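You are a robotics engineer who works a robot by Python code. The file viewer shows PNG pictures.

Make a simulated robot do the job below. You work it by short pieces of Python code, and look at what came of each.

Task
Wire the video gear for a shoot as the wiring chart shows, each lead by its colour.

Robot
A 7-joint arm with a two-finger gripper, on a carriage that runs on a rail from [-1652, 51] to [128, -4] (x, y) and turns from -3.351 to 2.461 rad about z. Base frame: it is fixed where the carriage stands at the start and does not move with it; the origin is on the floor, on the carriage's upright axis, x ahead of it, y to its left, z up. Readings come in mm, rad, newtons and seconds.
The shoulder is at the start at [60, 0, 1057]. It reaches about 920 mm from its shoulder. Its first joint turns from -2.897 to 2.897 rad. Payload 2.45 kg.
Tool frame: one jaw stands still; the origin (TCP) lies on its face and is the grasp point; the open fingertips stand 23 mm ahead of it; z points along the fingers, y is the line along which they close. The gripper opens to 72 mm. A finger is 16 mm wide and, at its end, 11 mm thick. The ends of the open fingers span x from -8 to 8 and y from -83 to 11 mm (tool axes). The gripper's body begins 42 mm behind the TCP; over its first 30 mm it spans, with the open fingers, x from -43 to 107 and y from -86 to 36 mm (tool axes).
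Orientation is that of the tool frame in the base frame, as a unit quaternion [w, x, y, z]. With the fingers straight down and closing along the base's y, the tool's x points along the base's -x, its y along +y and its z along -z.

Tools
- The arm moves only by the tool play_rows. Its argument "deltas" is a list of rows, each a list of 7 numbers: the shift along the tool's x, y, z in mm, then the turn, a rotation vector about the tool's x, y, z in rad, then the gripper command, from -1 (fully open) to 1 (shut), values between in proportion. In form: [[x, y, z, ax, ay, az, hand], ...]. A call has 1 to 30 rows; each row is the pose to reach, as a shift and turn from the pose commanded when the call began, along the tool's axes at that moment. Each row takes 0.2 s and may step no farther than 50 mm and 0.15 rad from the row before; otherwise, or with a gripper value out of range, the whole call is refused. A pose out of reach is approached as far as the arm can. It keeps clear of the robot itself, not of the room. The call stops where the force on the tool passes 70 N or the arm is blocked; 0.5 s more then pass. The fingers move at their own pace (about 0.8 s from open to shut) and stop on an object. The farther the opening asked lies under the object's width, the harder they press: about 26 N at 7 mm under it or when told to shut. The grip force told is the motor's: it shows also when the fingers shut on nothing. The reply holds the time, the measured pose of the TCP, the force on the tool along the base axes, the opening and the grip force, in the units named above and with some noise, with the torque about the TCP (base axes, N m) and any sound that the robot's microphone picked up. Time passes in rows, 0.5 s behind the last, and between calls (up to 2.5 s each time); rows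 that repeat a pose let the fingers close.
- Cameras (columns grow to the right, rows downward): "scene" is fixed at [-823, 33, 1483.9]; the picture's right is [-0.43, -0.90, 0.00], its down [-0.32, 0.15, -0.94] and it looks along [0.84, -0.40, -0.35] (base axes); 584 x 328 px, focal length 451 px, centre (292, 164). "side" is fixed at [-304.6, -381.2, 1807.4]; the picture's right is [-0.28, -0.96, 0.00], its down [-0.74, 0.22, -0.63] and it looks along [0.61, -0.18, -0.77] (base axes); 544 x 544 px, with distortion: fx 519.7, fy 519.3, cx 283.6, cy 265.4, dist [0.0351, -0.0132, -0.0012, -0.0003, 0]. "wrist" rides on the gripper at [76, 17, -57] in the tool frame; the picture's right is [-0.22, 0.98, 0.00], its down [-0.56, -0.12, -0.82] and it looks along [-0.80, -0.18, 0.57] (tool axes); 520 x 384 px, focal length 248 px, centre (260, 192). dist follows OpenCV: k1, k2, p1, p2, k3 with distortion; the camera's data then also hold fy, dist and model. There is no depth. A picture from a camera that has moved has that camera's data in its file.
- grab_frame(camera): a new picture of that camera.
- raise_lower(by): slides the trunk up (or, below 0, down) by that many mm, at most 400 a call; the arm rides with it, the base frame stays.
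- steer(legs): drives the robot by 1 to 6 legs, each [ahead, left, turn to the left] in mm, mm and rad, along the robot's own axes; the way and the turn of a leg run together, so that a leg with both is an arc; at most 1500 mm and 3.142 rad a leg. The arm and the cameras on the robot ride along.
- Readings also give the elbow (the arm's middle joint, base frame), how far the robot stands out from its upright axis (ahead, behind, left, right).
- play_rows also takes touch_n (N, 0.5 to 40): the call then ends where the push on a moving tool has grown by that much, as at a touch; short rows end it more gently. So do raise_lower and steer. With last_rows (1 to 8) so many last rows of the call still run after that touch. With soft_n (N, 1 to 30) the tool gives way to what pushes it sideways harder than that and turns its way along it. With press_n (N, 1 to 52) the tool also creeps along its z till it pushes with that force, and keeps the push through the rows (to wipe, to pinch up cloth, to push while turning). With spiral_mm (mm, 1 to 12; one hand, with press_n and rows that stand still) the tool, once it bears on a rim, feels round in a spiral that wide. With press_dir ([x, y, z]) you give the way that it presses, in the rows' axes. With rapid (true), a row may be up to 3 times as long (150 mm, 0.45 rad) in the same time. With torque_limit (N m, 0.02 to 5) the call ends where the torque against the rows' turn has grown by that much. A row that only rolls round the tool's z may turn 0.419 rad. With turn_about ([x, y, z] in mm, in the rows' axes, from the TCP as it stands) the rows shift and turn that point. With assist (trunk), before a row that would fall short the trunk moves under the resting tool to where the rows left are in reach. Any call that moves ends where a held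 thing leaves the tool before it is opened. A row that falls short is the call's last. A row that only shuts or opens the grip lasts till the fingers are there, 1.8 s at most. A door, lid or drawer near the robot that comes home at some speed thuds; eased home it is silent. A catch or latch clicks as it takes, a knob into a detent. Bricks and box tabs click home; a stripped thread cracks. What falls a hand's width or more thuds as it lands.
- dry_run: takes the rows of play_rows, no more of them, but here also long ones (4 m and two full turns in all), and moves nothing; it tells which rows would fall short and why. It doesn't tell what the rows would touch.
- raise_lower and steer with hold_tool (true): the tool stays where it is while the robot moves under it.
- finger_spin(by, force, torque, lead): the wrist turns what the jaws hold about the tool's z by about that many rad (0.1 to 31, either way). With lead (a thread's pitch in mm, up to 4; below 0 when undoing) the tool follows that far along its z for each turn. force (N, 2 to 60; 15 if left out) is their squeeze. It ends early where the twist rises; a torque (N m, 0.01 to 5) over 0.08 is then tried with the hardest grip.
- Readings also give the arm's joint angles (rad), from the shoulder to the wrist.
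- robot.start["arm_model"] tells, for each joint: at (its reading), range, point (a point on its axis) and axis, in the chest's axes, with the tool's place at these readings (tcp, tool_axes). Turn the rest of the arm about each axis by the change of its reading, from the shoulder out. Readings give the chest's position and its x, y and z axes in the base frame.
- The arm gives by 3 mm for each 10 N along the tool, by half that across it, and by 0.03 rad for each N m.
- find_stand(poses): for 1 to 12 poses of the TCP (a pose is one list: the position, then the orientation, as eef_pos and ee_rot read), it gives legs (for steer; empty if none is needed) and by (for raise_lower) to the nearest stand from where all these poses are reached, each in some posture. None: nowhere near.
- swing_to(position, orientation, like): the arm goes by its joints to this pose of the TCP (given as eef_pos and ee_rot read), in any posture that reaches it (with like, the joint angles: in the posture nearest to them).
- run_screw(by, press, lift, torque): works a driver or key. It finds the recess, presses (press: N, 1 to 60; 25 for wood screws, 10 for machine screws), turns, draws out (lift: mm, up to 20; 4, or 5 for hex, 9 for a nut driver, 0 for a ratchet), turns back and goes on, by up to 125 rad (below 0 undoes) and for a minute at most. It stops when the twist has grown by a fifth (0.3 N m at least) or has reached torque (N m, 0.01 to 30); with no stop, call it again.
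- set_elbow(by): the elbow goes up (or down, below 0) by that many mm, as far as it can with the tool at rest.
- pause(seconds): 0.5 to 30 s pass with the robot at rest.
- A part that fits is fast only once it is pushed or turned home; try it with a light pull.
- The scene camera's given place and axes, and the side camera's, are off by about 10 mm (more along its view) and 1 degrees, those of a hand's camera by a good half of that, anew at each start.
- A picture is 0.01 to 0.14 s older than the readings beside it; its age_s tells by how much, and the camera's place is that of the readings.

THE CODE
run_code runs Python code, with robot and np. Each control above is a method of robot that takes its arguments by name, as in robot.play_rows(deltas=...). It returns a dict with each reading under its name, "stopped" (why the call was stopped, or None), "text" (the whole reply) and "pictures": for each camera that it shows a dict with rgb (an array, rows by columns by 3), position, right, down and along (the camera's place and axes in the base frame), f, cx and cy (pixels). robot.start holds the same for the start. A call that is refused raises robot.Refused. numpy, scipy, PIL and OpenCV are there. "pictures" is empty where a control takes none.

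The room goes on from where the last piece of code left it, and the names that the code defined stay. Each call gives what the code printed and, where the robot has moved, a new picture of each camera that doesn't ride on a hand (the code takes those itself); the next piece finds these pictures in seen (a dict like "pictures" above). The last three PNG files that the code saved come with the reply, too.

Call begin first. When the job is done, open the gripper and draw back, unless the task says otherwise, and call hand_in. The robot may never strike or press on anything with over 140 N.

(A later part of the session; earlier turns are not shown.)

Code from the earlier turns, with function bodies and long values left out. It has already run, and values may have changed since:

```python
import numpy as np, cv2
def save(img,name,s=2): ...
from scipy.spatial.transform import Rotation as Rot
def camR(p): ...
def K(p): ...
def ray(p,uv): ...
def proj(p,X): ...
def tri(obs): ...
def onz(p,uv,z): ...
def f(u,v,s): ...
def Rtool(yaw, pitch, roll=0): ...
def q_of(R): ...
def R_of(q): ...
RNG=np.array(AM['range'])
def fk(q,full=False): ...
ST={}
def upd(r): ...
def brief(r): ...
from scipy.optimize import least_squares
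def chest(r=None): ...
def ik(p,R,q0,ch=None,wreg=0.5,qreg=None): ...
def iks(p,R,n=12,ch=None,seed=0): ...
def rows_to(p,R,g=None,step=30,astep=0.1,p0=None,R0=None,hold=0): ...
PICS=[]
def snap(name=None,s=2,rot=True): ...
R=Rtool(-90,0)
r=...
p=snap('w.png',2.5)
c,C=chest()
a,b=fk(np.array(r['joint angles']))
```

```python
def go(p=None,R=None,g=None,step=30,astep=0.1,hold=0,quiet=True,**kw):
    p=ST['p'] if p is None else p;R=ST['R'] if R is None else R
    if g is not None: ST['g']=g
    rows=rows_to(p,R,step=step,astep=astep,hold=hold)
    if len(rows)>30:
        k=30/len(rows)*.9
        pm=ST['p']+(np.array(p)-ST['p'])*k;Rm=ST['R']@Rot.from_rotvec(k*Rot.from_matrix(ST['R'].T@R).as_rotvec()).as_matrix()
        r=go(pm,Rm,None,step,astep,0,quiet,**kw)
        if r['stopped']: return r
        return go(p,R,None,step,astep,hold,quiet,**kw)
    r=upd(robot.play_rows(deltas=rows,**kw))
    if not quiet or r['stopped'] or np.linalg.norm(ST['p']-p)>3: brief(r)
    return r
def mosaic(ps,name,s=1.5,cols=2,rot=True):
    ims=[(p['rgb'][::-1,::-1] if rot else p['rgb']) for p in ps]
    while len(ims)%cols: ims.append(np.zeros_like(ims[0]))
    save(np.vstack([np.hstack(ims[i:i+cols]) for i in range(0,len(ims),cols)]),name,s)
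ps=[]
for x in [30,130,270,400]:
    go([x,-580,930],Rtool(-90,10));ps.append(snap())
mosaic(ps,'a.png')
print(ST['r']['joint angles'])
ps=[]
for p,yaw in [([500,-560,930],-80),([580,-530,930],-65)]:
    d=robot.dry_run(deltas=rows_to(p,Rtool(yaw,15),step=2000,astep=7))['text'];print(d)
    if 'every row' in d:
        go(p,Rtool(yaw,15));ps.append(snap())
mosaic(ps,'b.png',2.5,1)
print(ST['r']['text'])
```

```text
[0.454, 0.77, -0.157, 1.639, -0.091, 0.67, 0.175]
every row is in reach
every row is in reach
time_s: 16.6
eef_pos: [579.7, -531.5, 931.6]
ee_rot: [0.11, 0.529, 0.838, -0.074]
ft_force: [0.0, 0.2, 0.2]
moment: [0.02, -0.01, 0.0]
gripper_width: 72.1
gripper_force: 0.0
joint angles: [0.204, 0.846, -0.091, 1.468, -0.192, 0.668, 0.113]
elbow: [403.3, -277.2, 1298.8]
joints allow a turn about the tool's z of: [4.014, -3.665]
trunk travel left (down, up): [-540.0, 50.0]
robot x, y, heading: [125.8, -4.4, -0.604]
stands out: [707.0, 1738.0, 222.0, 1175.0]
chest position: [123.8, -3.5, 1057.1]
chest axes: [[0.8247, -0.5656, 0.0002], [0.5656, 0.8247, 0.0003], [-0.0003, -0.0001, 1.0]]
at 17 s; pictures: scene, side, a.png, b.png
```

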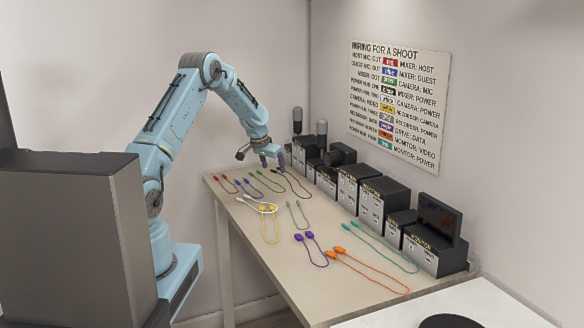

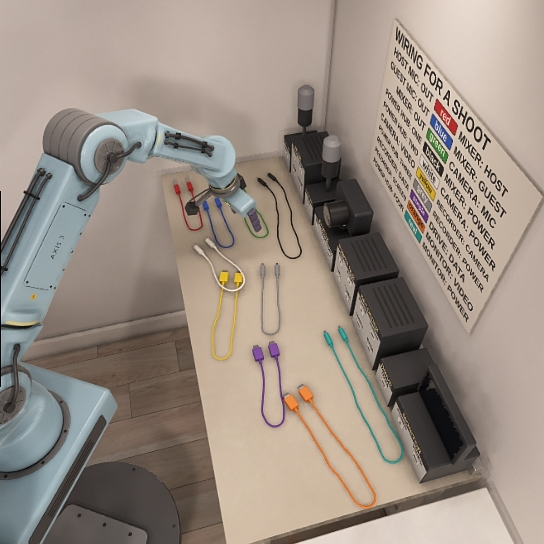

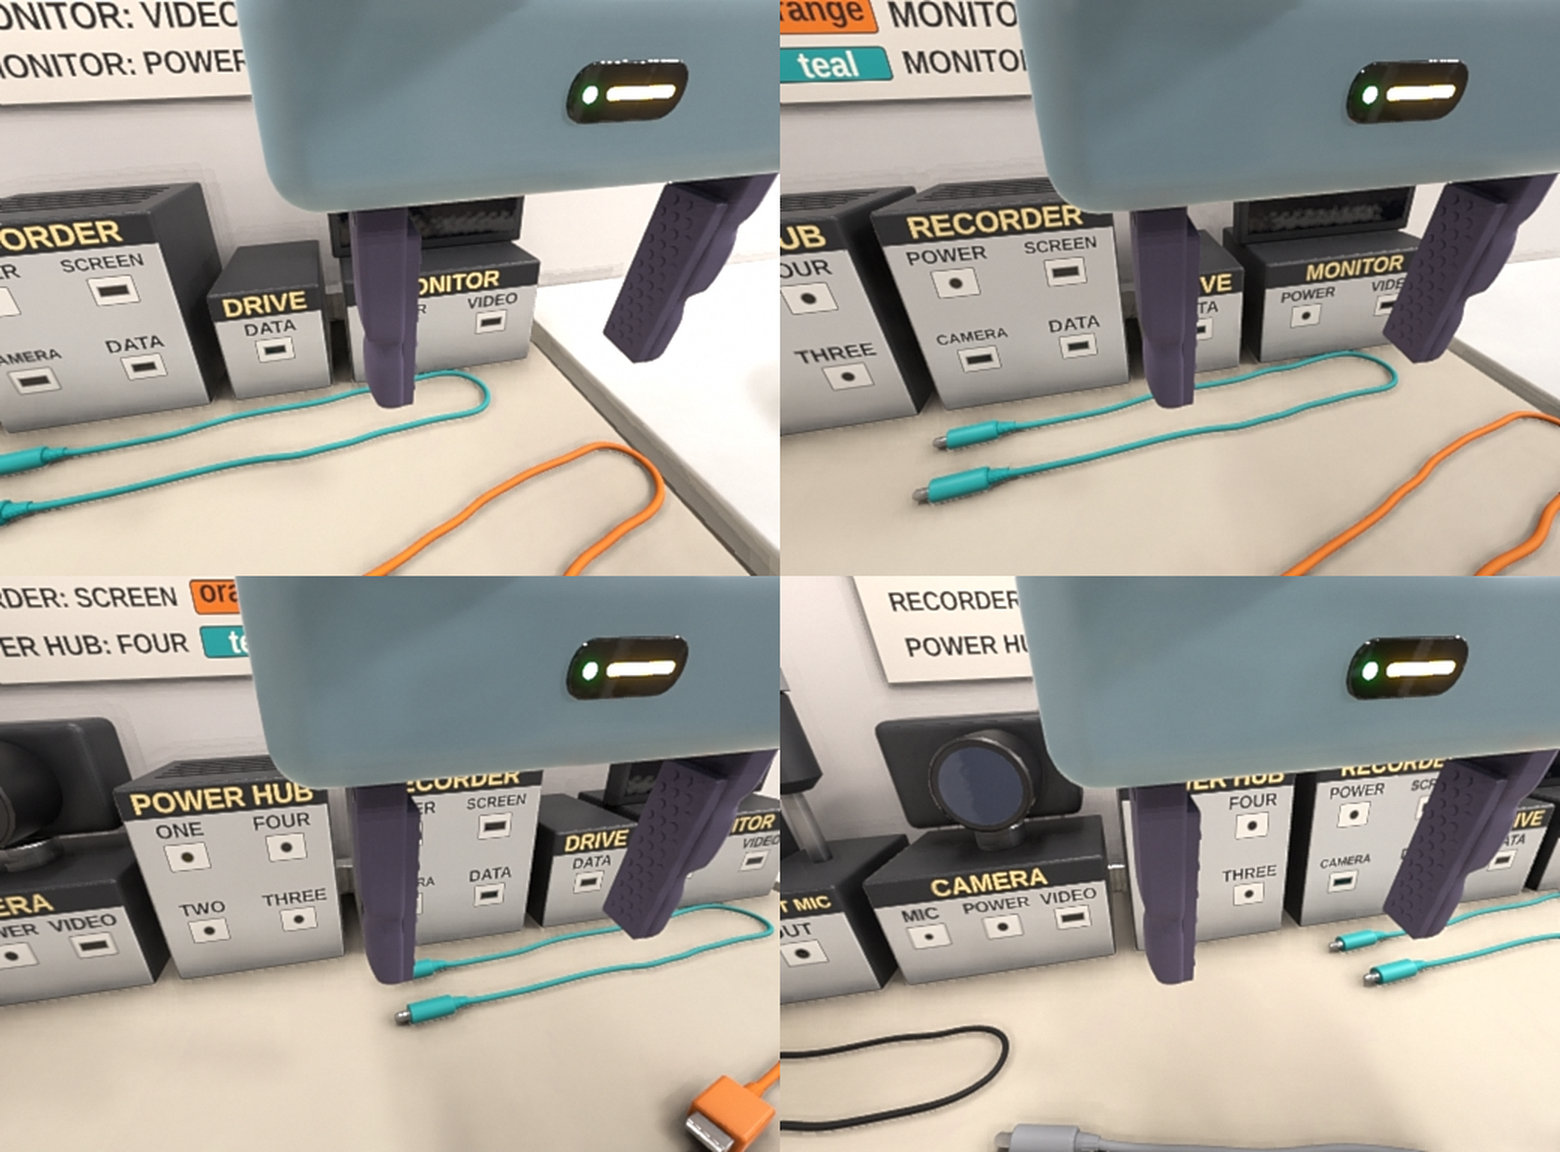

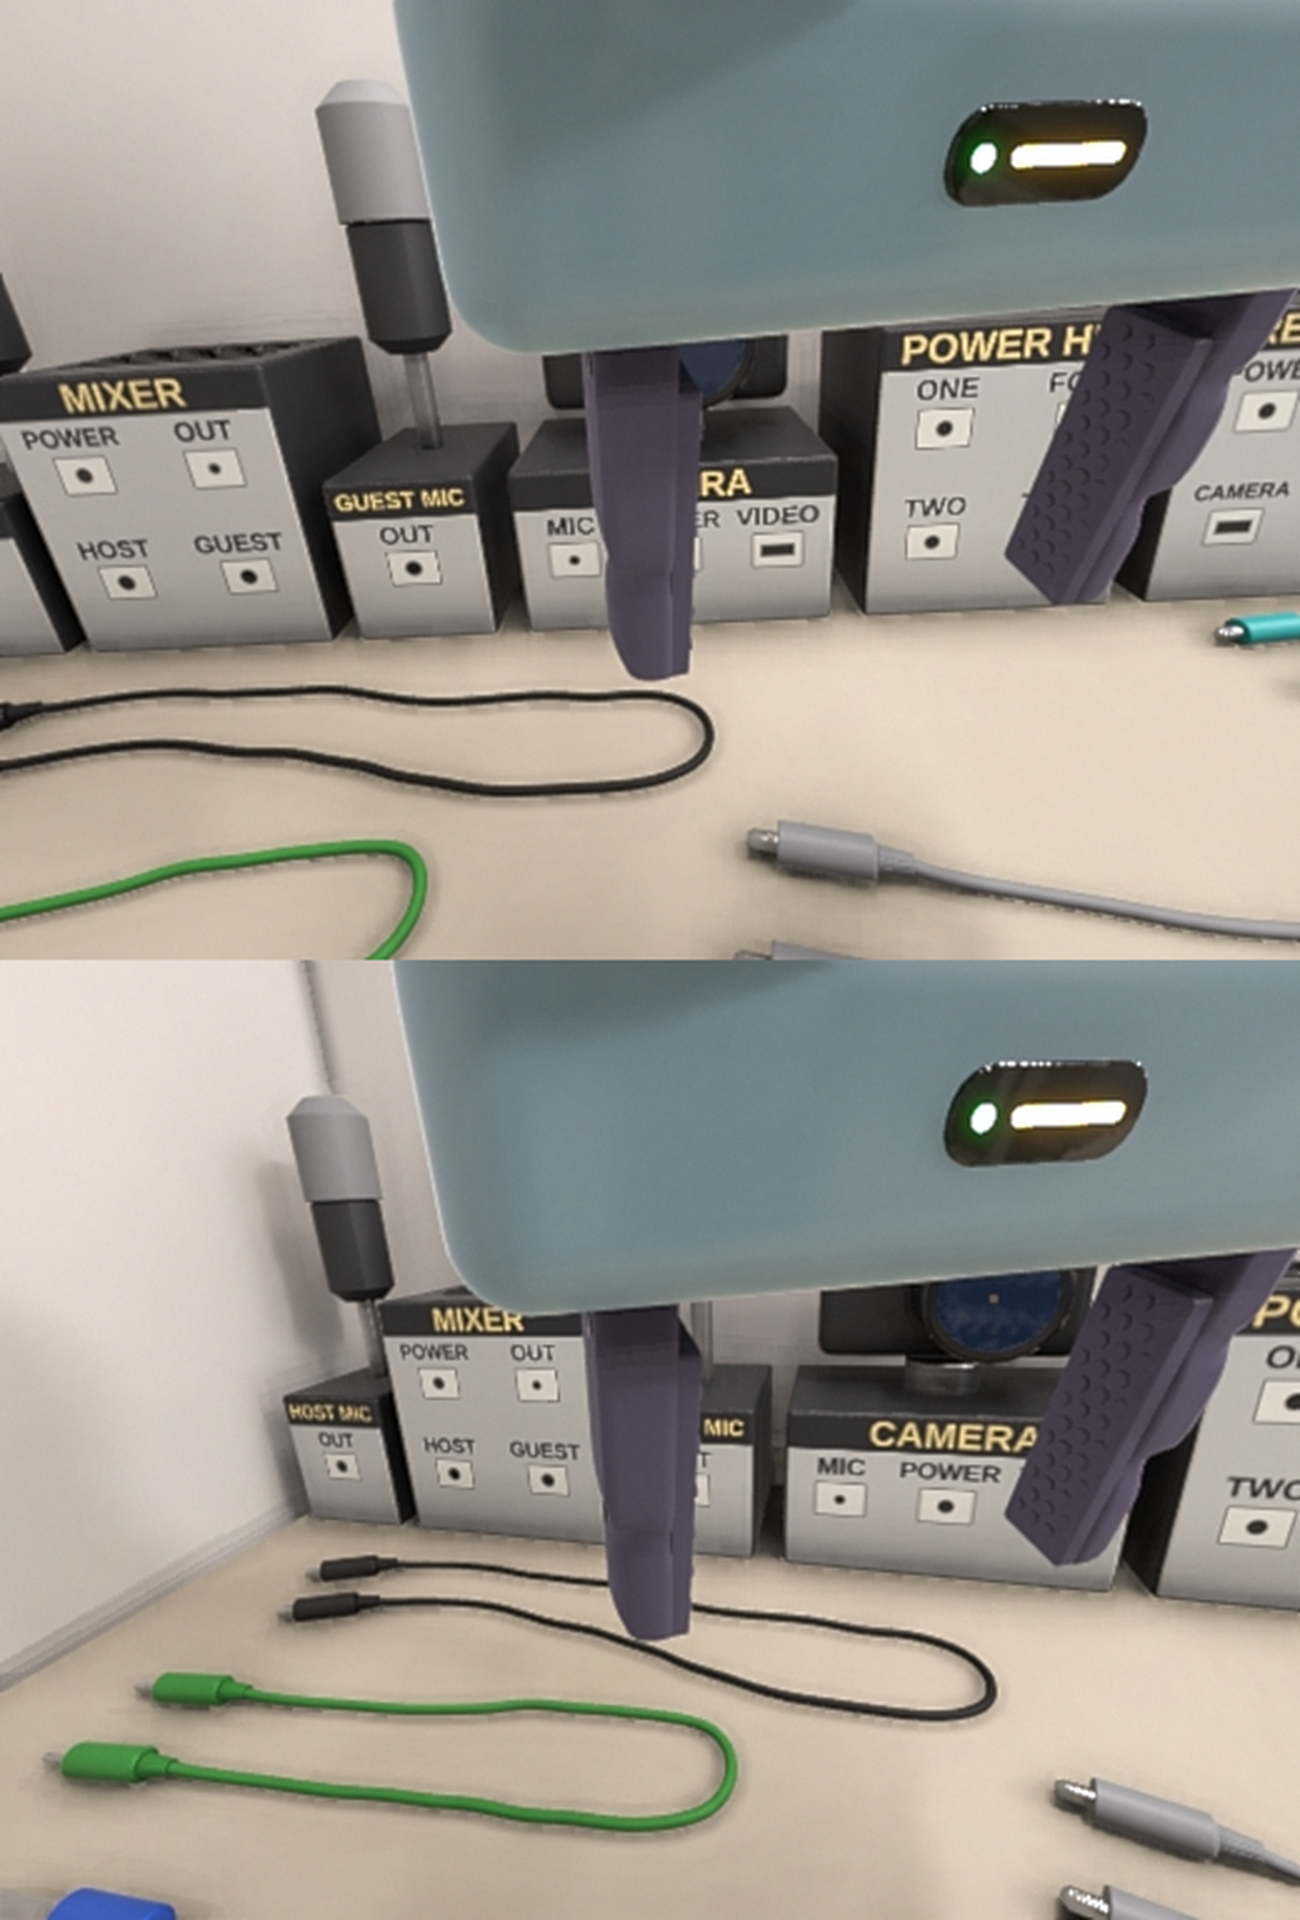

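```python
def U(u,v,s):
    u,v=f(u,v,s);return (519-(u%520),383-(v%384))
clk={
'host_out':[(6,343,1466,2.5)],
'mix_power':[(5,84,475,2.5),(6,438,1383,2.5)],
'mix_out':[(5,214,469,2.5),(6,536,1385,2.5)],
'mix_host':[(5,126,582,2.5),(6,454,1473,2.5)],
'mix_guest':[(5,249,576,2.5),(6,547,1479,2.5)],
'guest_out':[(5,413,568,2.5),(4,802,953,1.5)],
'cam_mic':[(5,574,560,2.5),(6,839,1499,2.5),(4,928,936,1.5)],
'cam_power':[(6,945,1506,2.5),(4,1002,926,1.5),(3,11,956,1.5)],
'cam_video':[(5,777,549,2.5),(4,1071,917,1.5),(3,93,945,1.5),(0,110,590,2.5)],
'hub1':[(5,944,428,2.5),(3,187,857,1.5),(0,216,487,2.5)],
'hub2':[(5,931,542,2.5),(3,209,930,1.5),(0,258,572,2.5),(6,1256,1527,2.5)],
'hub3':[(3,298,919,1.5),(0,376,557,2.5),(4,1248,893,1.5),(2,848,376,1.5)],
'hub4':[(3,286,847,1.5),(0,347,474,2.5),(4,1252,825,1.5),(2,808,298,1.5)],
'rec_power':[(0,507,457,2.5),(2,955,283,1.5),(4,1353,814,1.5),(5,1266,410,2.5)],
'rec_camera':[(0,520,540,2.5),(2,979,358,1.5),(4,1341,881,1.5),(5,1232,527,2.5),(1,34,381,1.5)],
'rec_screen':[(1,114,290,1.5),(2,1065,271,1.5),(3,495,826,1.5)],
'rec_data':[(1,143,366,1.5),(2,1078,346,1.5),(3,489,894,1.5)],
'drive_data':[(1,274,349,1.5),(0,770,510,2.5),(3,588,882,1.5)],
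'mon_power':[(0,902,494,2.5),(2,1306,315,1.5)],
'mon_video':[(0,1006,482,2.5),(1,491,321,1.5),(3,757,860,1.5)]}
SK={}
for k,v in clk.items():
    if len(v)>1:
        X,e=tri([(PICS[i],U(a,b,s)) for i,a,b,s in v]);SK[k]=X;print(k,X,e)
o,d=ray(PICS[6],U(343,1466,2.5));y=SK['mix_host'][1]-2.5;SK['host_out']=o+d*(y-o[1])/d[1];print(SK['host_out'])
for p in PICS: 
    print(p['tR'].T@(p['position']-p['tp']), Rot.from_matrix(p['tR'].T@camR(p).T).as_rotvec())
```

```text
mix_power [ 753.705 -742.69   883.851] [0.4, 0.4]
mix_out [ 693.016 -739.066  884.18 ] [0.7, 0.7]
mix_host [ 752.009 -740.729  829.715] [0.6, 0.6]
mix_guest [ 693.694 -740.814  828.689] [0.8, 0.8]
guest_out [ 611.61  -732.572  830.485] [0.0, 0.0]
cam_mic [ 535.721 -730.495  830.633] [0.6, 0.9, 0.4]
cam_power [ 488.084 -728.087  830.83 ] [1.2, 0.6, 1.0]
cam_video [ 439.962 -726.978  829.522] [0.9, 0.7, 1.5, 2.5]
hub1 [ 368.33  -723.967  884.852] [0.6, 1.1, 1.4]
hub2 [ 368.225 -724.339  830.002] [0.2, 1.0, 2.1, 1.7]
hub3 [ 307.767 -722.245  829.384] [1.7, 0.9, 1.0, 0.6]
hub4 [ 307.821 -721.673  884.819] [1.6, 0.7, 1.0, 0.8]
rec_power [ 229.798 -718.823  885.252] [0.5, 0.8, 0.7, 0.9]
rec_camera [ 229.277 -719.74   829.7  ] [1.3, 0.6, 0.1, 0.2, 1.5]
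rec_screen [ 165.71  -718.457  884.741] [1.0, 1.0, 0.5]
rec_data [ 165.769 -717.647  829.909] [1.5, 1.2, 0.4]
drive_data [  82.802 -712.419  831.132] [1.8, 1.3, 1.0]
mon_power [   3.428 -701.247  836.365] [1.0, 1.0]
mon_video [ -68.215 -701.189  835.25 ] [1.4, 1.6, 1.2]
[ 829.903 -743.229  830.097]
[ 78.659  17.089 -58.623] [-0.681 -0.851  1.637]
[ 76.761  16.418 -58.02 ] [-0.682 -0.851  1.635]
[ 78.204  17.471 -57.538] [-0.681 -0.852  1.635]
[ 79.384  18.07  -59.788] [-0.682 -0.851  1.637]
[ 77.949  15.704 -59.133] [-0.686 -0.849  1.635]
[ 76.434  17.252 -58.241] [-0.68  -0.855  1.634]
[ 77.105  17.917 -58.555] [-0.683 -0.853  1.635]
at 17 s; pictures: none, as the robot has not moved
```

```python
E=[];Cc=[];Q=[];J=[];CH=[];CA=[]
for i in range(8):
    r=upd(robot.pause(seconds=0.5));E.append(r['eef_pos']);Q.append(r['ee_rot']);J.append(r['joint angles']);CH.append(r['chest position'])
    p=robot.grab_frame(camera='wrist')['pictures']['wrist'];Cc.append(p['position']);CA.append(p['along'])
for a in (E,Cc,Q,J,CH,CA): print(np.mean(a,0),np.std(a,0)*1000)
print(np.array(E));print(np.array(Cc));print(robot.grab_frame(camera='wrist').keys())
def Rz_y(z,y):
    z=np.array(z,float);z/=np.linalg.norm(z);y=np.array(y,float);y=y-z*(y@z);y/=np.linalg.norm(y);return np.array([np.cross(y,z),y,z]).T
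u=np.array([702,-720,0.]);u/=np.linalg.norm(u)
for D in [940,950,960,965,970,975]:
    p=np.array([125,-4,840])+u*D
    R=Rz_y(u+[0,0,-.1],[0,0,-1])
    print(D,robot.find_stand(poses=[list(map(float,p))+q_of(R)])['text'].replace('\n',' '))
```

```text
[ 580.013 -531.5    931.7  ] [33.072  0.     0.   ]
[ 558.   -442.5   967.75] [ 0.  0. 50.]
[ 0.111  0.529  0.838 -0.073] [0. 0. 0. 0.]
[ 0.206  0.845 -0.089  1.47  -0.19   0.667  0.113] [0. 0. 0. 0. 0. 0. 0.]
[ 124.1   -3.4 1057.1] [0. 0. 0.]
[ 0.231 -0.911 -0.34 ] [0.066 0.    0.048]
[[ 580.1 -531.5  931.7]
 [ 580.  -531.5  931.7]
 [ 580.  -531.5  931.7]
 [ 580.  -531.5  931.7]
 [ 580.  -531.5  931.7]
 [ 580.  -531.5  931.7]
 [ 580.  -531.5  931.7]
 [ 580.  -531.5  931.7]]
[[ 558.  -442.5  967.7]
 [ 558.  -442.5  967.8]
 [ 558.  -442.5  967.8]
 [ 558.  -442.5  967.7]
 [ 558.  -442.5  967.7]
 [ 558.  -442.5  967.8]
 [ 558.  -442.5  967.8]
 [ 558.  -442.5  967.7]]
dict_keys(['stopped', 'text', 'taken', 'pictures'])
940 legs: None by: None
950 legs: None by: None
960 legs: None by: None
965 legs: None by: None
970 legs: None by: None
975 legs: None by: None
at 21 s; pictures: scene, side
```

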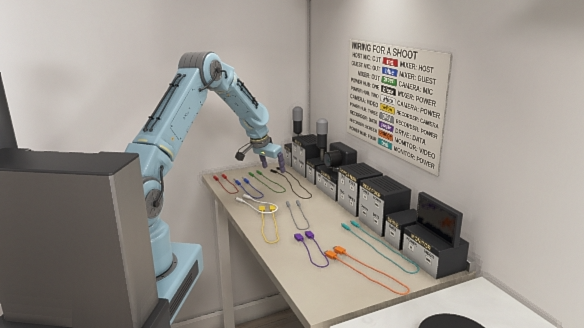

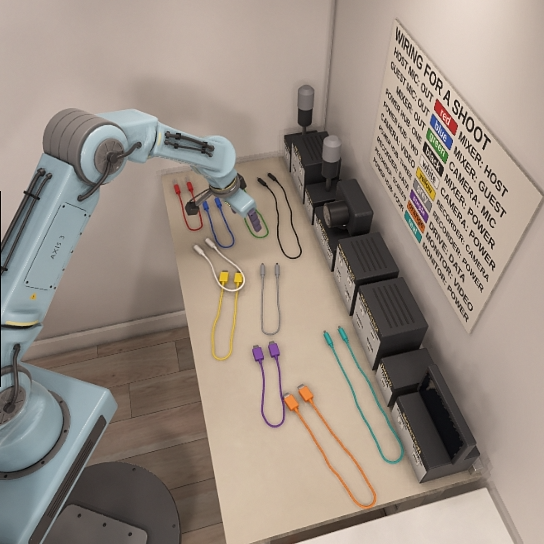

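```python
print(ST['R'].T@(p0['position']-ST['p']) if (p0:=robot.grab_frame(camera='wrist')['pictures']['wrist']) else 0)
u=np.array([0.8247,-0.5656,0])
for D in [860,880,900,920,940,950,960,970,980]:
    p=np.array([124,-3.4,1040])+u*D
    R=Rz_y(u+[0,0,-.05],[0,0,-1])
    print(D,'FS:',robot.find_stand(poses=[list(map(float,p))+q_of(R)])['text'].replace('\n',' '))
    print('   DR:',robot.dry_run(deltas=rows_to(p,R,step=2000,astep=7))['text'])
```

```text
[ 77.147  18.182 -58.47 ]
860 FS: legs: [] by: 0.0
   DR: every row is in reach
880 FS: legs: [] by: 0.0
   DR: every row is in reach
900 FS: legs: [] by: 0.0
   DR: every row is in reach
920 FS: legs: [] by: 0.0
   DR: every row is in reach
940 FS: legs: None by: None
   DR: every row is in reach
950 FS: legs: None by: None
   DR: every row is in reach
960 FS: legs: None by: None
   DR: every row is in reach
970 FS: legs: None by: None
   DR: every row is in reach
980 FS: legs: None by: None
   DR: would fall short: row 1 (row 1: the arm is stretched; short by 6.0 mm and 0.035 rad; no clear posture reaches the last pose from here; with assist the robot looks for a place from which the rows are in reach)
at 21 s; pictures: scene, side
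```

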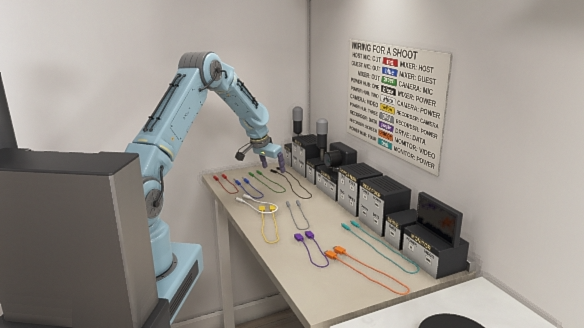

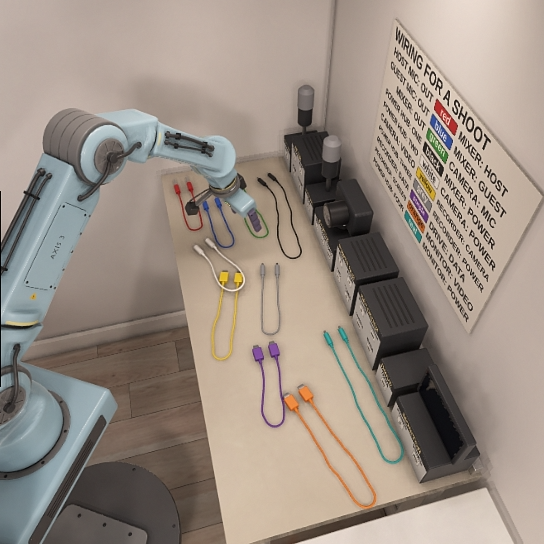

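```python
def dry(p,R,p0=None,R0=None):
    t=robot.dry_run(deltas=rows_to(p,R,step=2000,astep=7))['text']
    if 'every row' not in t: print('DRY',np.round(p),t);return False
    return True
def look(p,R,wait=True):
    if not dry(p,R): return None
    r=go(p,R)
    if wait: upd(robot.pause(seconds=0.5))
    return snap()
ps=[]
for p,y,pt,ro in [([680,-620,900],-65,25,0),([720,-640,900],-55,35,0),([640,-650,890],-75,30,-25),([560,-660,880],-90,25,0),([480,-660,880],-90,25,0),([420,-640,900],-110,15,0),([400,-650,900],-90,20,30),([330,-660,890],-90,25,0)]:
    k=look(p,Rtool(y,pt,ro))
    if k: ps.append(k)
    print(ST['r']['joint angles'])
mosaic(ps[:4],'a.png');mosaic(ps[4:],'b.png')
```

```text
[0.171, 1.187, -0.143, 0.848, -0.225, 0.81, 0.136]
[0.192, 1.265, -0.073, 0.717, -0.216, 0.648, 0.038]
[0.054, 1.37, -0.51, 0.606, -0.461, 1.121, 0.262]
[0.218, 1.136, -0.304, 1.065, -0.159, 0.7, 0.469]
[0.314, 1.028, -0.265, 1.321, -0.122, 0.497, 0.426]
t=31.0 p=[417.2, -636.9, 901.3] F=[0.1, -0.5, 0.4] M=[0.0, -0.02, 0.0] w=72.1 gf=0.0 stop=None joints allow a turn about the tool's z of: [3.491, -4.014]
[0.353, 0.962, -0.321, 1.37, -0.072, 0.763, 0.517]
t=33.3 p=[402.3, -652.6, 898.6] F=[-0.2, -0.1, 0.0] M=[0.01, 0.01, 0.0] w=72.1 gf=0.1 stop=None joints allow a turn about the tool's z of: [4.014, -4.014]
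[1.009, 0.958, 0.473, 1.58, 0.147, 0.232, 0.002]
[0.572, 0.887, -0.187, 1.599, 0.0, 0.278, 0.175]
at 36 s; pictures: scene, side, a.png, b.png
```

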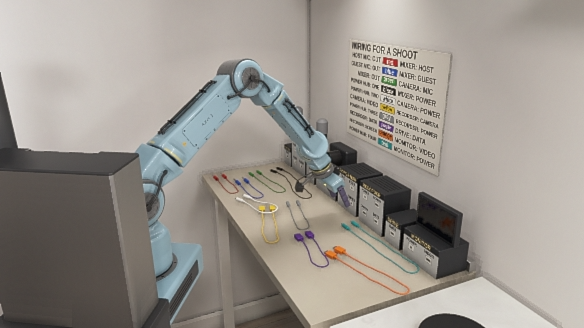

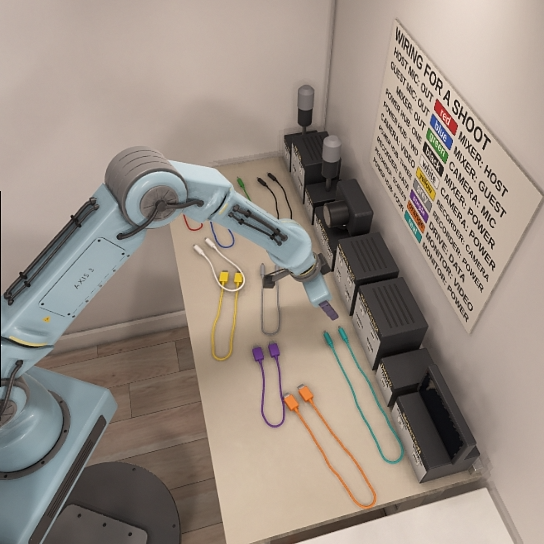

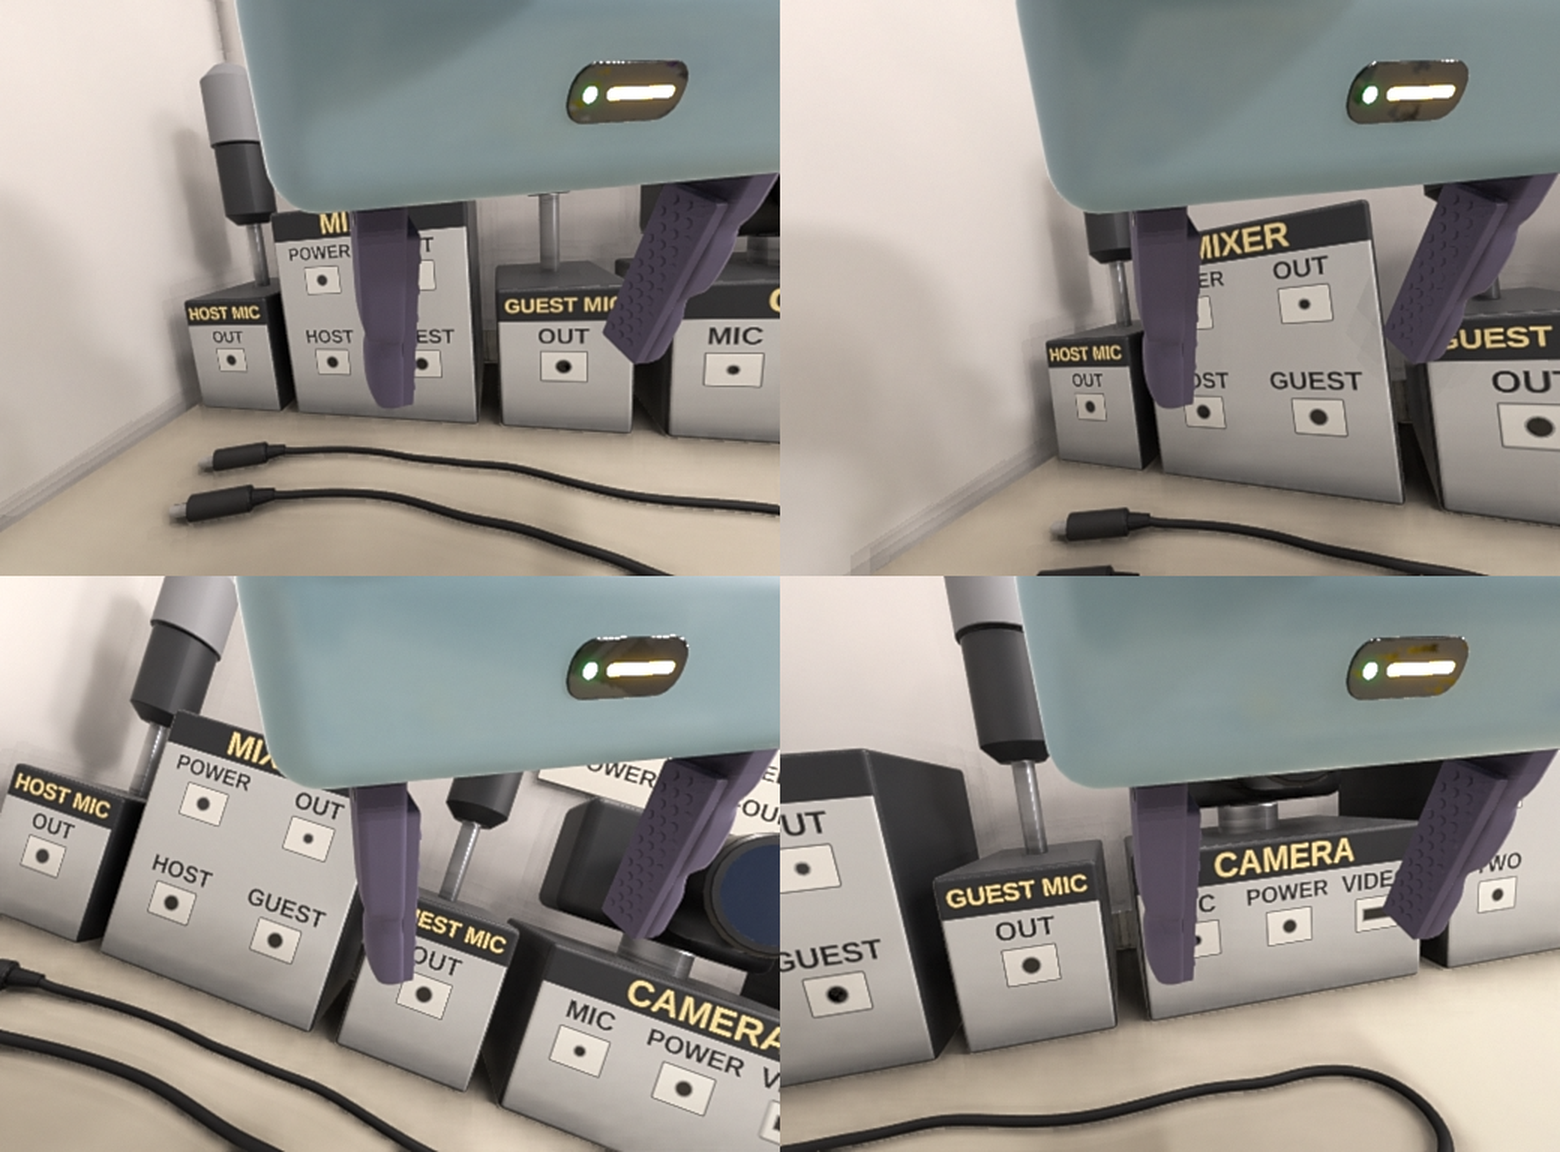

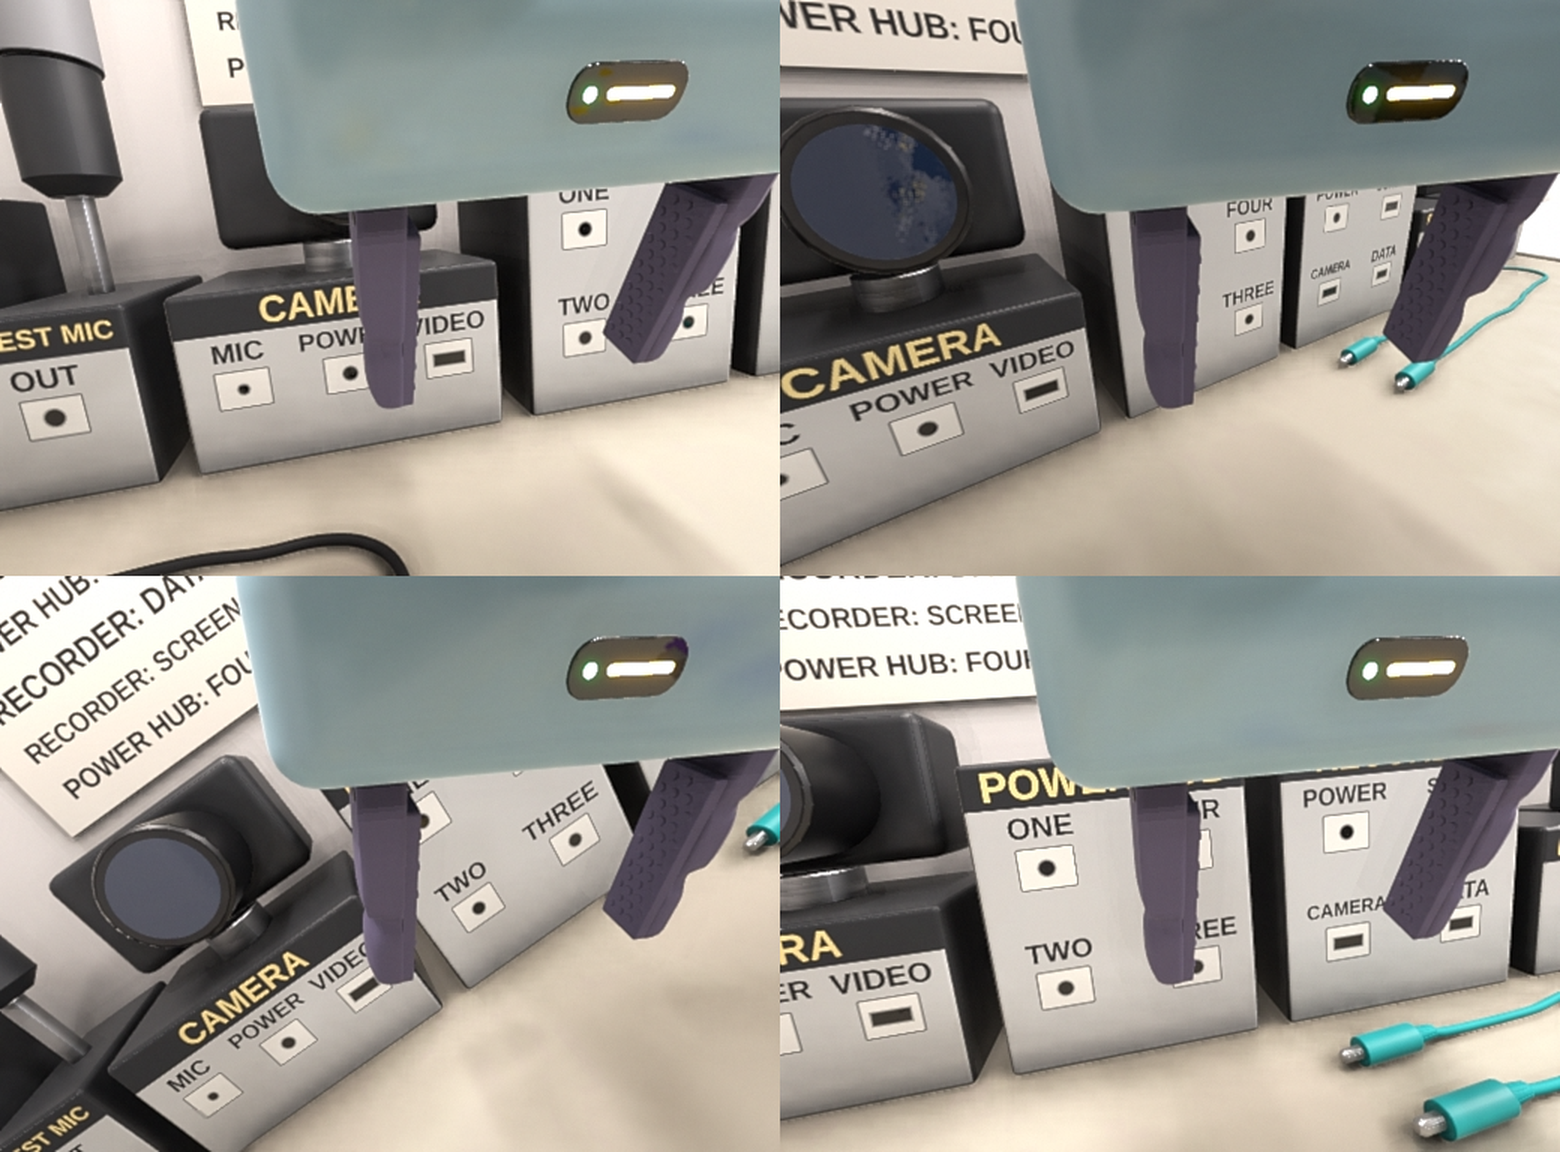

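```python
ps=[]
for p,y,pt,ro in [([290,-640,900],-70,15,-25),([215,-665,880],-90,30,0),([150,-660,860],-90,30,0),([110,-640,900],-110,15,20),([50,-660,860],-90,30,0),([-20,-650,880],-75,20,0),([-100,-655,860],-90,30,0),([0,-600,940],-100,0,0)]:
    k=look(p,Rtool(y,pt,ro))
    if k: ps.append(k)
    print(ST['r']['joint angles'])
mosaic(ps[:4],'a.png');mosaic(ps[4:],'b.png')
```

```text
[0.368, 0.911, -0.457, 1.634, -0.302, 0.44, 0.007]
[0.862, 0.867, -0.051, 1.712, -0.037, 0.052, 0.093]
[1.031, 0.897, 0.03, 1.735, -0.08, -0.019, 0.038]
[1.403, 0.857, 0.367, 1.681, -0.01, 0.375, 0.0]
[1.316, 0.923, 0.182, 1.679, -0.18, 0.056, -0.124]
[1.593, 0.976, 0.436, 1.492, -0.466, 0.527, -0.534]
t=48.8 p=[-103.2, -654.5, 859.8] F=[0.2, 0.3, 0.8] M=[0.03, 0.01, -0.01] w=72.1 gf=0.1 stop=None joints allow a turn about the tool's z of: [4.712, -3.142]
[1.693, 1.038, 0.408, 1.463, -0.356, 0.271, -0.391]
t=51.0 p=[3.9, -601.4, 940.1] F=[-0.1, 0.1, -0.9] M=[-0.02, 0.0, -0.02] w=72.1 gf=0.0 stop=None joints allow a turn about the tool's z of: [5.061, -3.142]
[1.361, 0.817, 0.164, 1.489, -0.428, 0.99, -0.26]
at 52 s; pictures: scene, side, a.png, b.png
```

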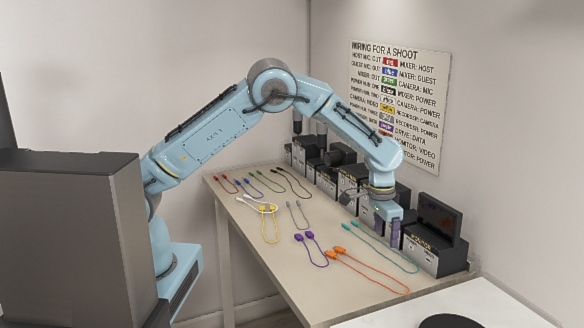

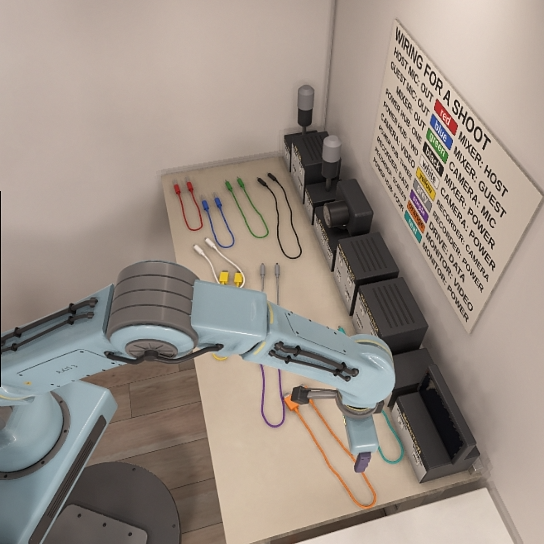

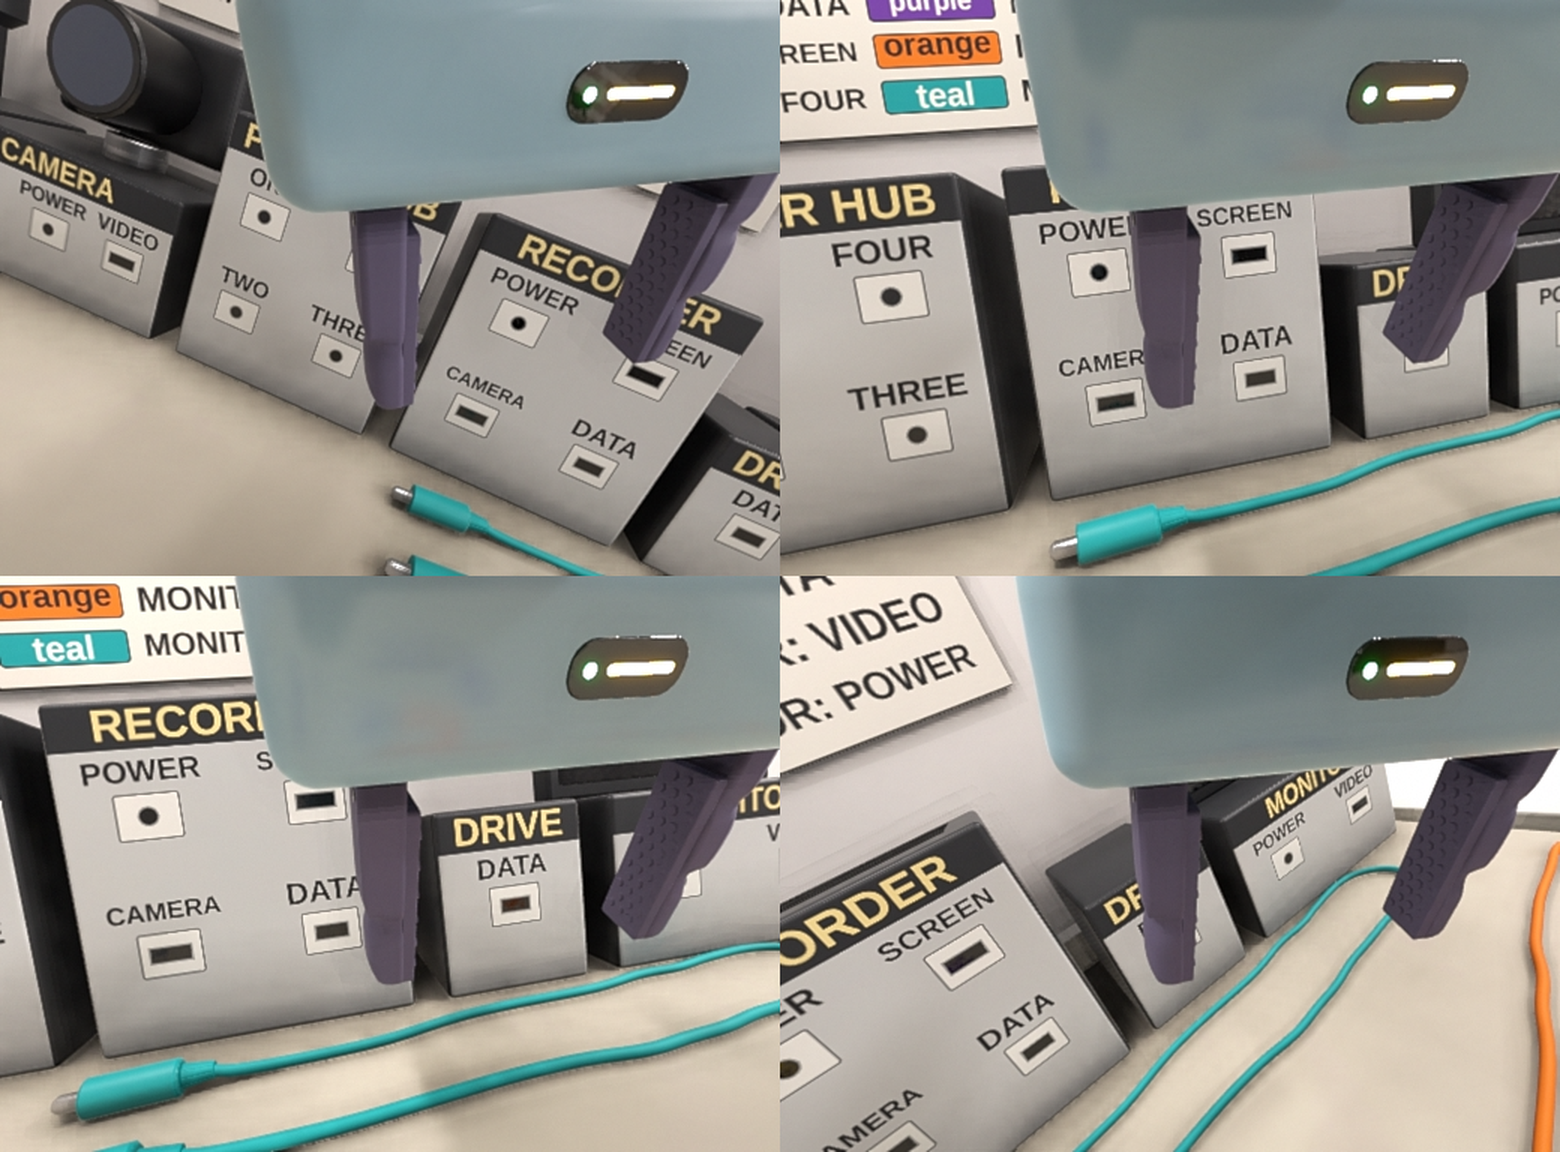

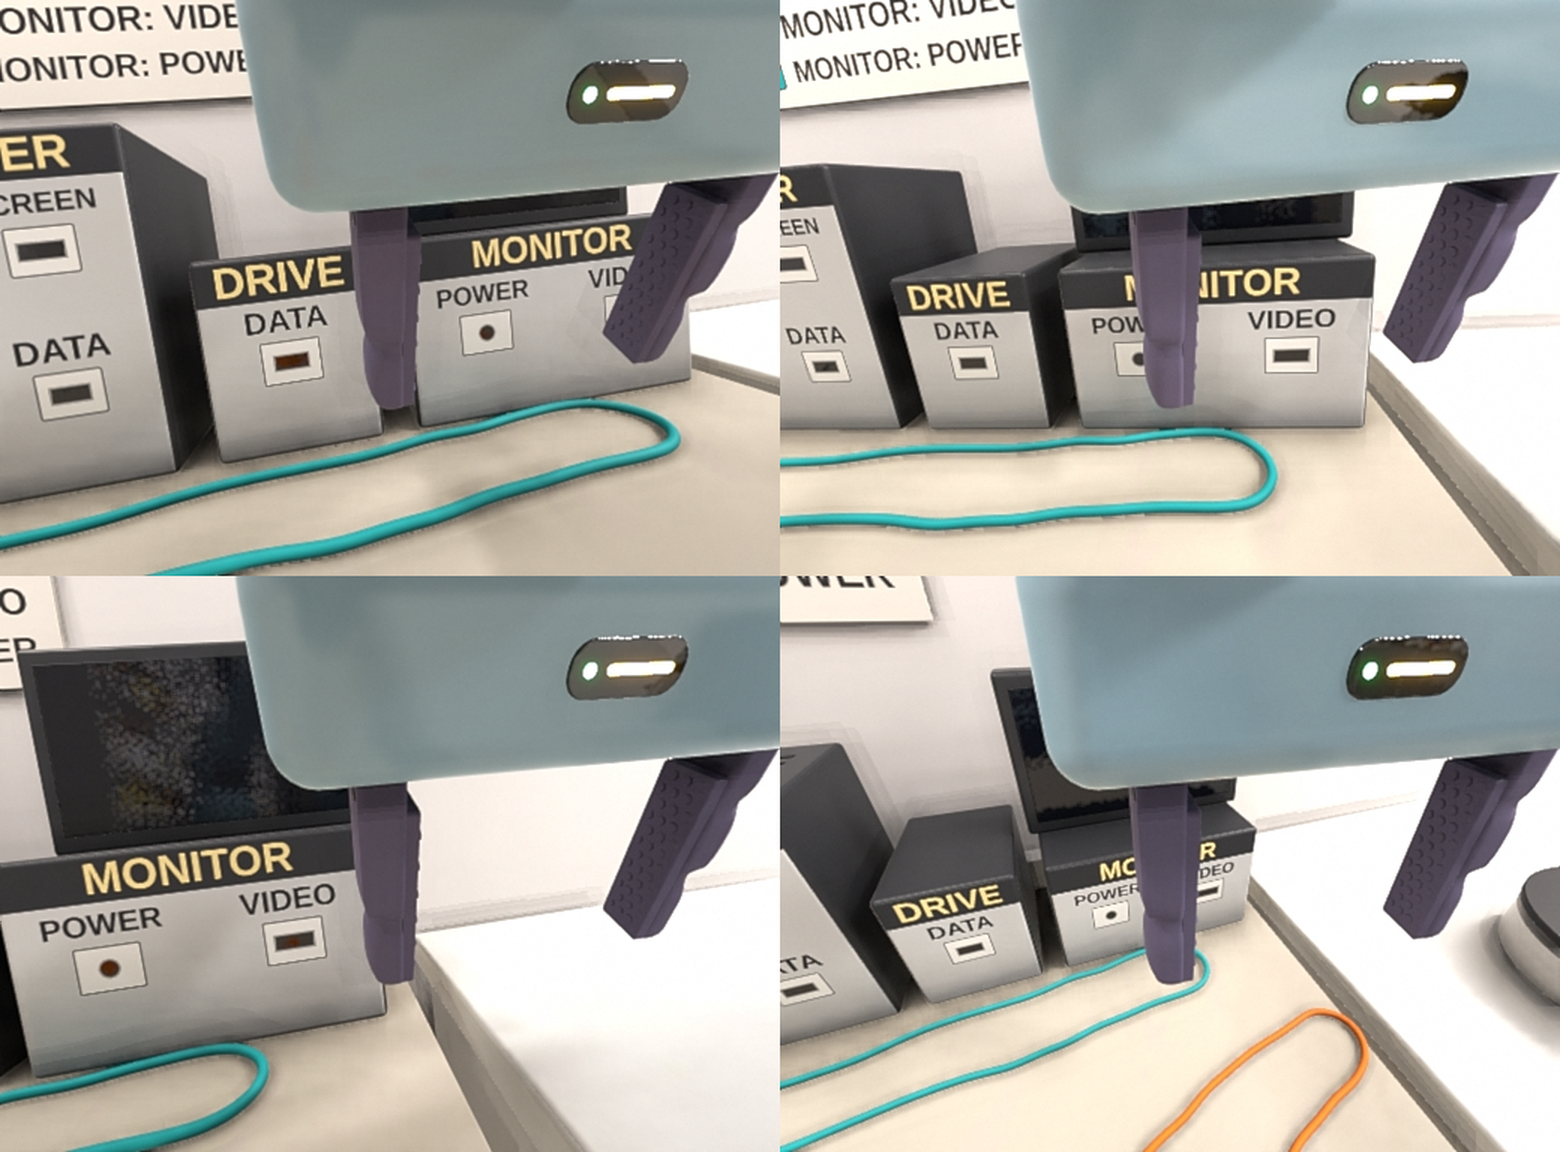

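```python
from scipy import ndimage as ndi
SK['mon_power']=np.array([0,-709,830.]);SK['mon_video']=np.array([-72,-707,830.])
ang=-0.031;EX=np.array([np.cos(ang),np.sin(ang),0]);NY=np.array([-np.sin(ang),np.cos(ang),0]);EZ=np.array([0,0,1.])
def rect(p,X,hw=18,hh=14,res=0.15,ex=None,ey=None,col=False):
    ex=-EX if ex is None else ex;ey=-EZ if ey is None else ey
    a=np.arange(-hw,hw+1e-6,res);b=np.arange(-hh,hh+1e-6,res);A,B=np.meshgrid(a,b)
    P=X+A[...,None]*ex+B[...,None]*ey;uv=proj(p,P.reshape(-1,3)).reshape(*A.shape,2).astype(np.float32)
    im=cv2.remap(p['rgb'],uv[...,0],uv[...,1],cv2.INTER_CUBIC,borderValue=0)
    return (im if col else im.astype(float).mean(2)),A,B,uv
def det(p,X,rectsock=False,tol=7):
    c=camR(p)@(X-p['position'])
    if c[2]<40 or np.linalg.norm(c)>380: return None
    uv=proj(p,X)
    if not(12<uv[0]<508 and 12<uv[1]<372): return None
    X=X.copy()
    for it in range(2):
        g,A,B,_=rect(p,X)
        hi=np.percentile(g[(abs(A)<12)&(abs(B)<9)],80)
        lab,n=ndi.label(g<hi*.6);best=None
        for i in range(1,n+1):
            m=lab==i;ar=m.sum()*.15**2
            if m[0].any() or m[-1].any() or m[:,0].any() or m[:,-1].any(): continue
            if not((55<ar<150) if rectsock else (9<ar<65)): continue
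            a,b=A[m].mean(),B[m].mean();wd=np.ptp(A[m]);ht=np.ptp(B[m])
            if np.hypot(a,b)>tol or ar/(wd*ht)<.68: continue
            if not rectsock and not .7<wd/ht<1.4: continue
            ring=ndi.binary_dilation(m,iterations=16)&~ndi.binary_dilation(m,iterations=10)
            if np.percentile(g[ring],3)<hi*.7: continue
            if best is None or np.hypot(a,b)<best[0]: best=(np.hypot(a,b),m,np.median(g[ring]),wd,ht)
        if best is None: return None
        _,m,wh,wd,ht=best;dk=np.percentile(g[m],60);md=ndi.binary_dilation(m,iterations=10)
        wt=np.clip((wh*.85-g)/(wh*.85-dk-(wh-dk)*.15),0,1)*md
        a,b=(A*wt).sum()/wt.sum(),(B*wt).sum()/wt.sum();X=X-EX*a-EZ*b
    return proj(p,X),wd,ht,X
RECT={'cam_video','rec_camera','rec_screen','rec_data','drive_data','mon_video'}
def collect(cams,tol=7):
    OBS=[];sz={}
    for p in cams:
        for k,X in SK.items():
            d=det(p,X,k in RECT,tol)
            if d: OBS.append((p['id'],k,d[0]));sz.setdefault(k,[]).append(d[1:3])
    return OBS,sz
OBS,sz=collect(PICS)
for k in SK: print(k,len(sz.get(k,[])),np.median(sz[k],0) if k in sz else '')
names=list(SK)
def corr_cam(p,x,mode):
    q=dict(p)
    if mode=='cam':
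        Rc=camR(p).T;pos=p['position']+Rc@x[:3];Rc=Rc@Rot.from_rotvec(x[3:6]).as_matrix()
    else:
        Rc=p['tR']@Rot.from_rotvec([-0.682,-0.852,1.635]).as_matrix();pos=p['tp']+p['tR']@np.array([77.5,17.2,-58.5])+Rc@x[:3];Rc=Rc@Rot.from_rotvec(x[3:6]).as_matrix()
    q['position']=pos;q['right'],q['down'],q['along']=Rc.T
    if len(x)>6: q['f']=p['f']*(1+x[6]);q['cx']=p['cx']+x[7];q['cy']=p['cy']+x[8]
    return q
def BA(OBS,mode,nx=6):
    def res(v):
        cams={i:corr_cam(PICS[i],v[:nx],mode) for i in set(o[0] for o in OBS)};X=v[nx:].reshape(-1,3)
        Rs={i:np.array([c['right'],c['down'],c['along']]) for i,c in cams.items()};out=[]
        for i,k,uv in OBS:
            c=cams[i];d=Rs[i]@(X[names.index(k)]-c['position']);out.append(d[:2]/d[2]*c['f']+[c['cx'],c['cy']]-uv)
        return np.r_[np.ravel(out),(X-np.array([SK[k] for k in names])).ravel()*.002]
    s=least_squares(res,np.r_[np.zeros(nx),np.array([SK[k] for k in names]).ravel()],loss='soft_l1',f_scale=.7,x_scale='jac')
    e=s.fun[:2*len(OBS)].reshape(-1,2);print(mode,nx,'rms',np.sqrt((e**2).mean()),'med',np.median(np.abs(e)),s.x[:nx]);return s,e
for mode in('cam','tcp'):
    for nx in(6,9): s,e=BA(OBS,mode,nx)
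```

```text
mix_power 3 [6.6  6.75]
mix_out 5 [4.65 4.5 ]
mix_host 3 [7.5 7.5]
mix_guest 5 [7.8 7.5]
guest_out 6 [7.5  7.35]
cam_mic 7 [4.5 4.5]
cam_power 7 [6.75 6.45]
cam_video 6 [15.45  5.85]
hub1 6 [6.6  6.45]
hub2 7 [6.6  6.45]
hub3 7 [6.6  6.45]
hub4 6 [6.6 6.6]
rec_power 9 [6.6  6.45]
rec_camera 9 [15.3   5.85]
rec_screen 7 [15.45  6.  ]
rec_data 10 [13.425  5.85 ]
drive_data 8 [13.275  5.7  ]
mon_power 5 [6.6  6.45]
mon_video 4 [15.15  5.7 ]
host_out 3 [7.35 7.35]
cam 6 rms 0.49738775218440107 med 0.24098457334314816 [ 3.961  7.905 -4.836 -0.003  0.012 -0.   ]
cam 9 rms 0.4969935074529771 med 0.23907399611215396 [ 3.795  7.921 -4.906 -0.004  0.011 -0.    -0.    -0.395  0.239]
tcp 6 rms 0.5666162376734701 med 0.31058995411132173 [ 5.222  7.26  -3.672 -0.     0.014  0.   ]
tcp 9 rms 0.5629382714758188 med 0.3034576875036521 [ 5.53   7.224 -3.58   0.003  0.016  0.     0.001  0.848 -0.901]
at 52 s; pictures: none, as the robot has not moved
```

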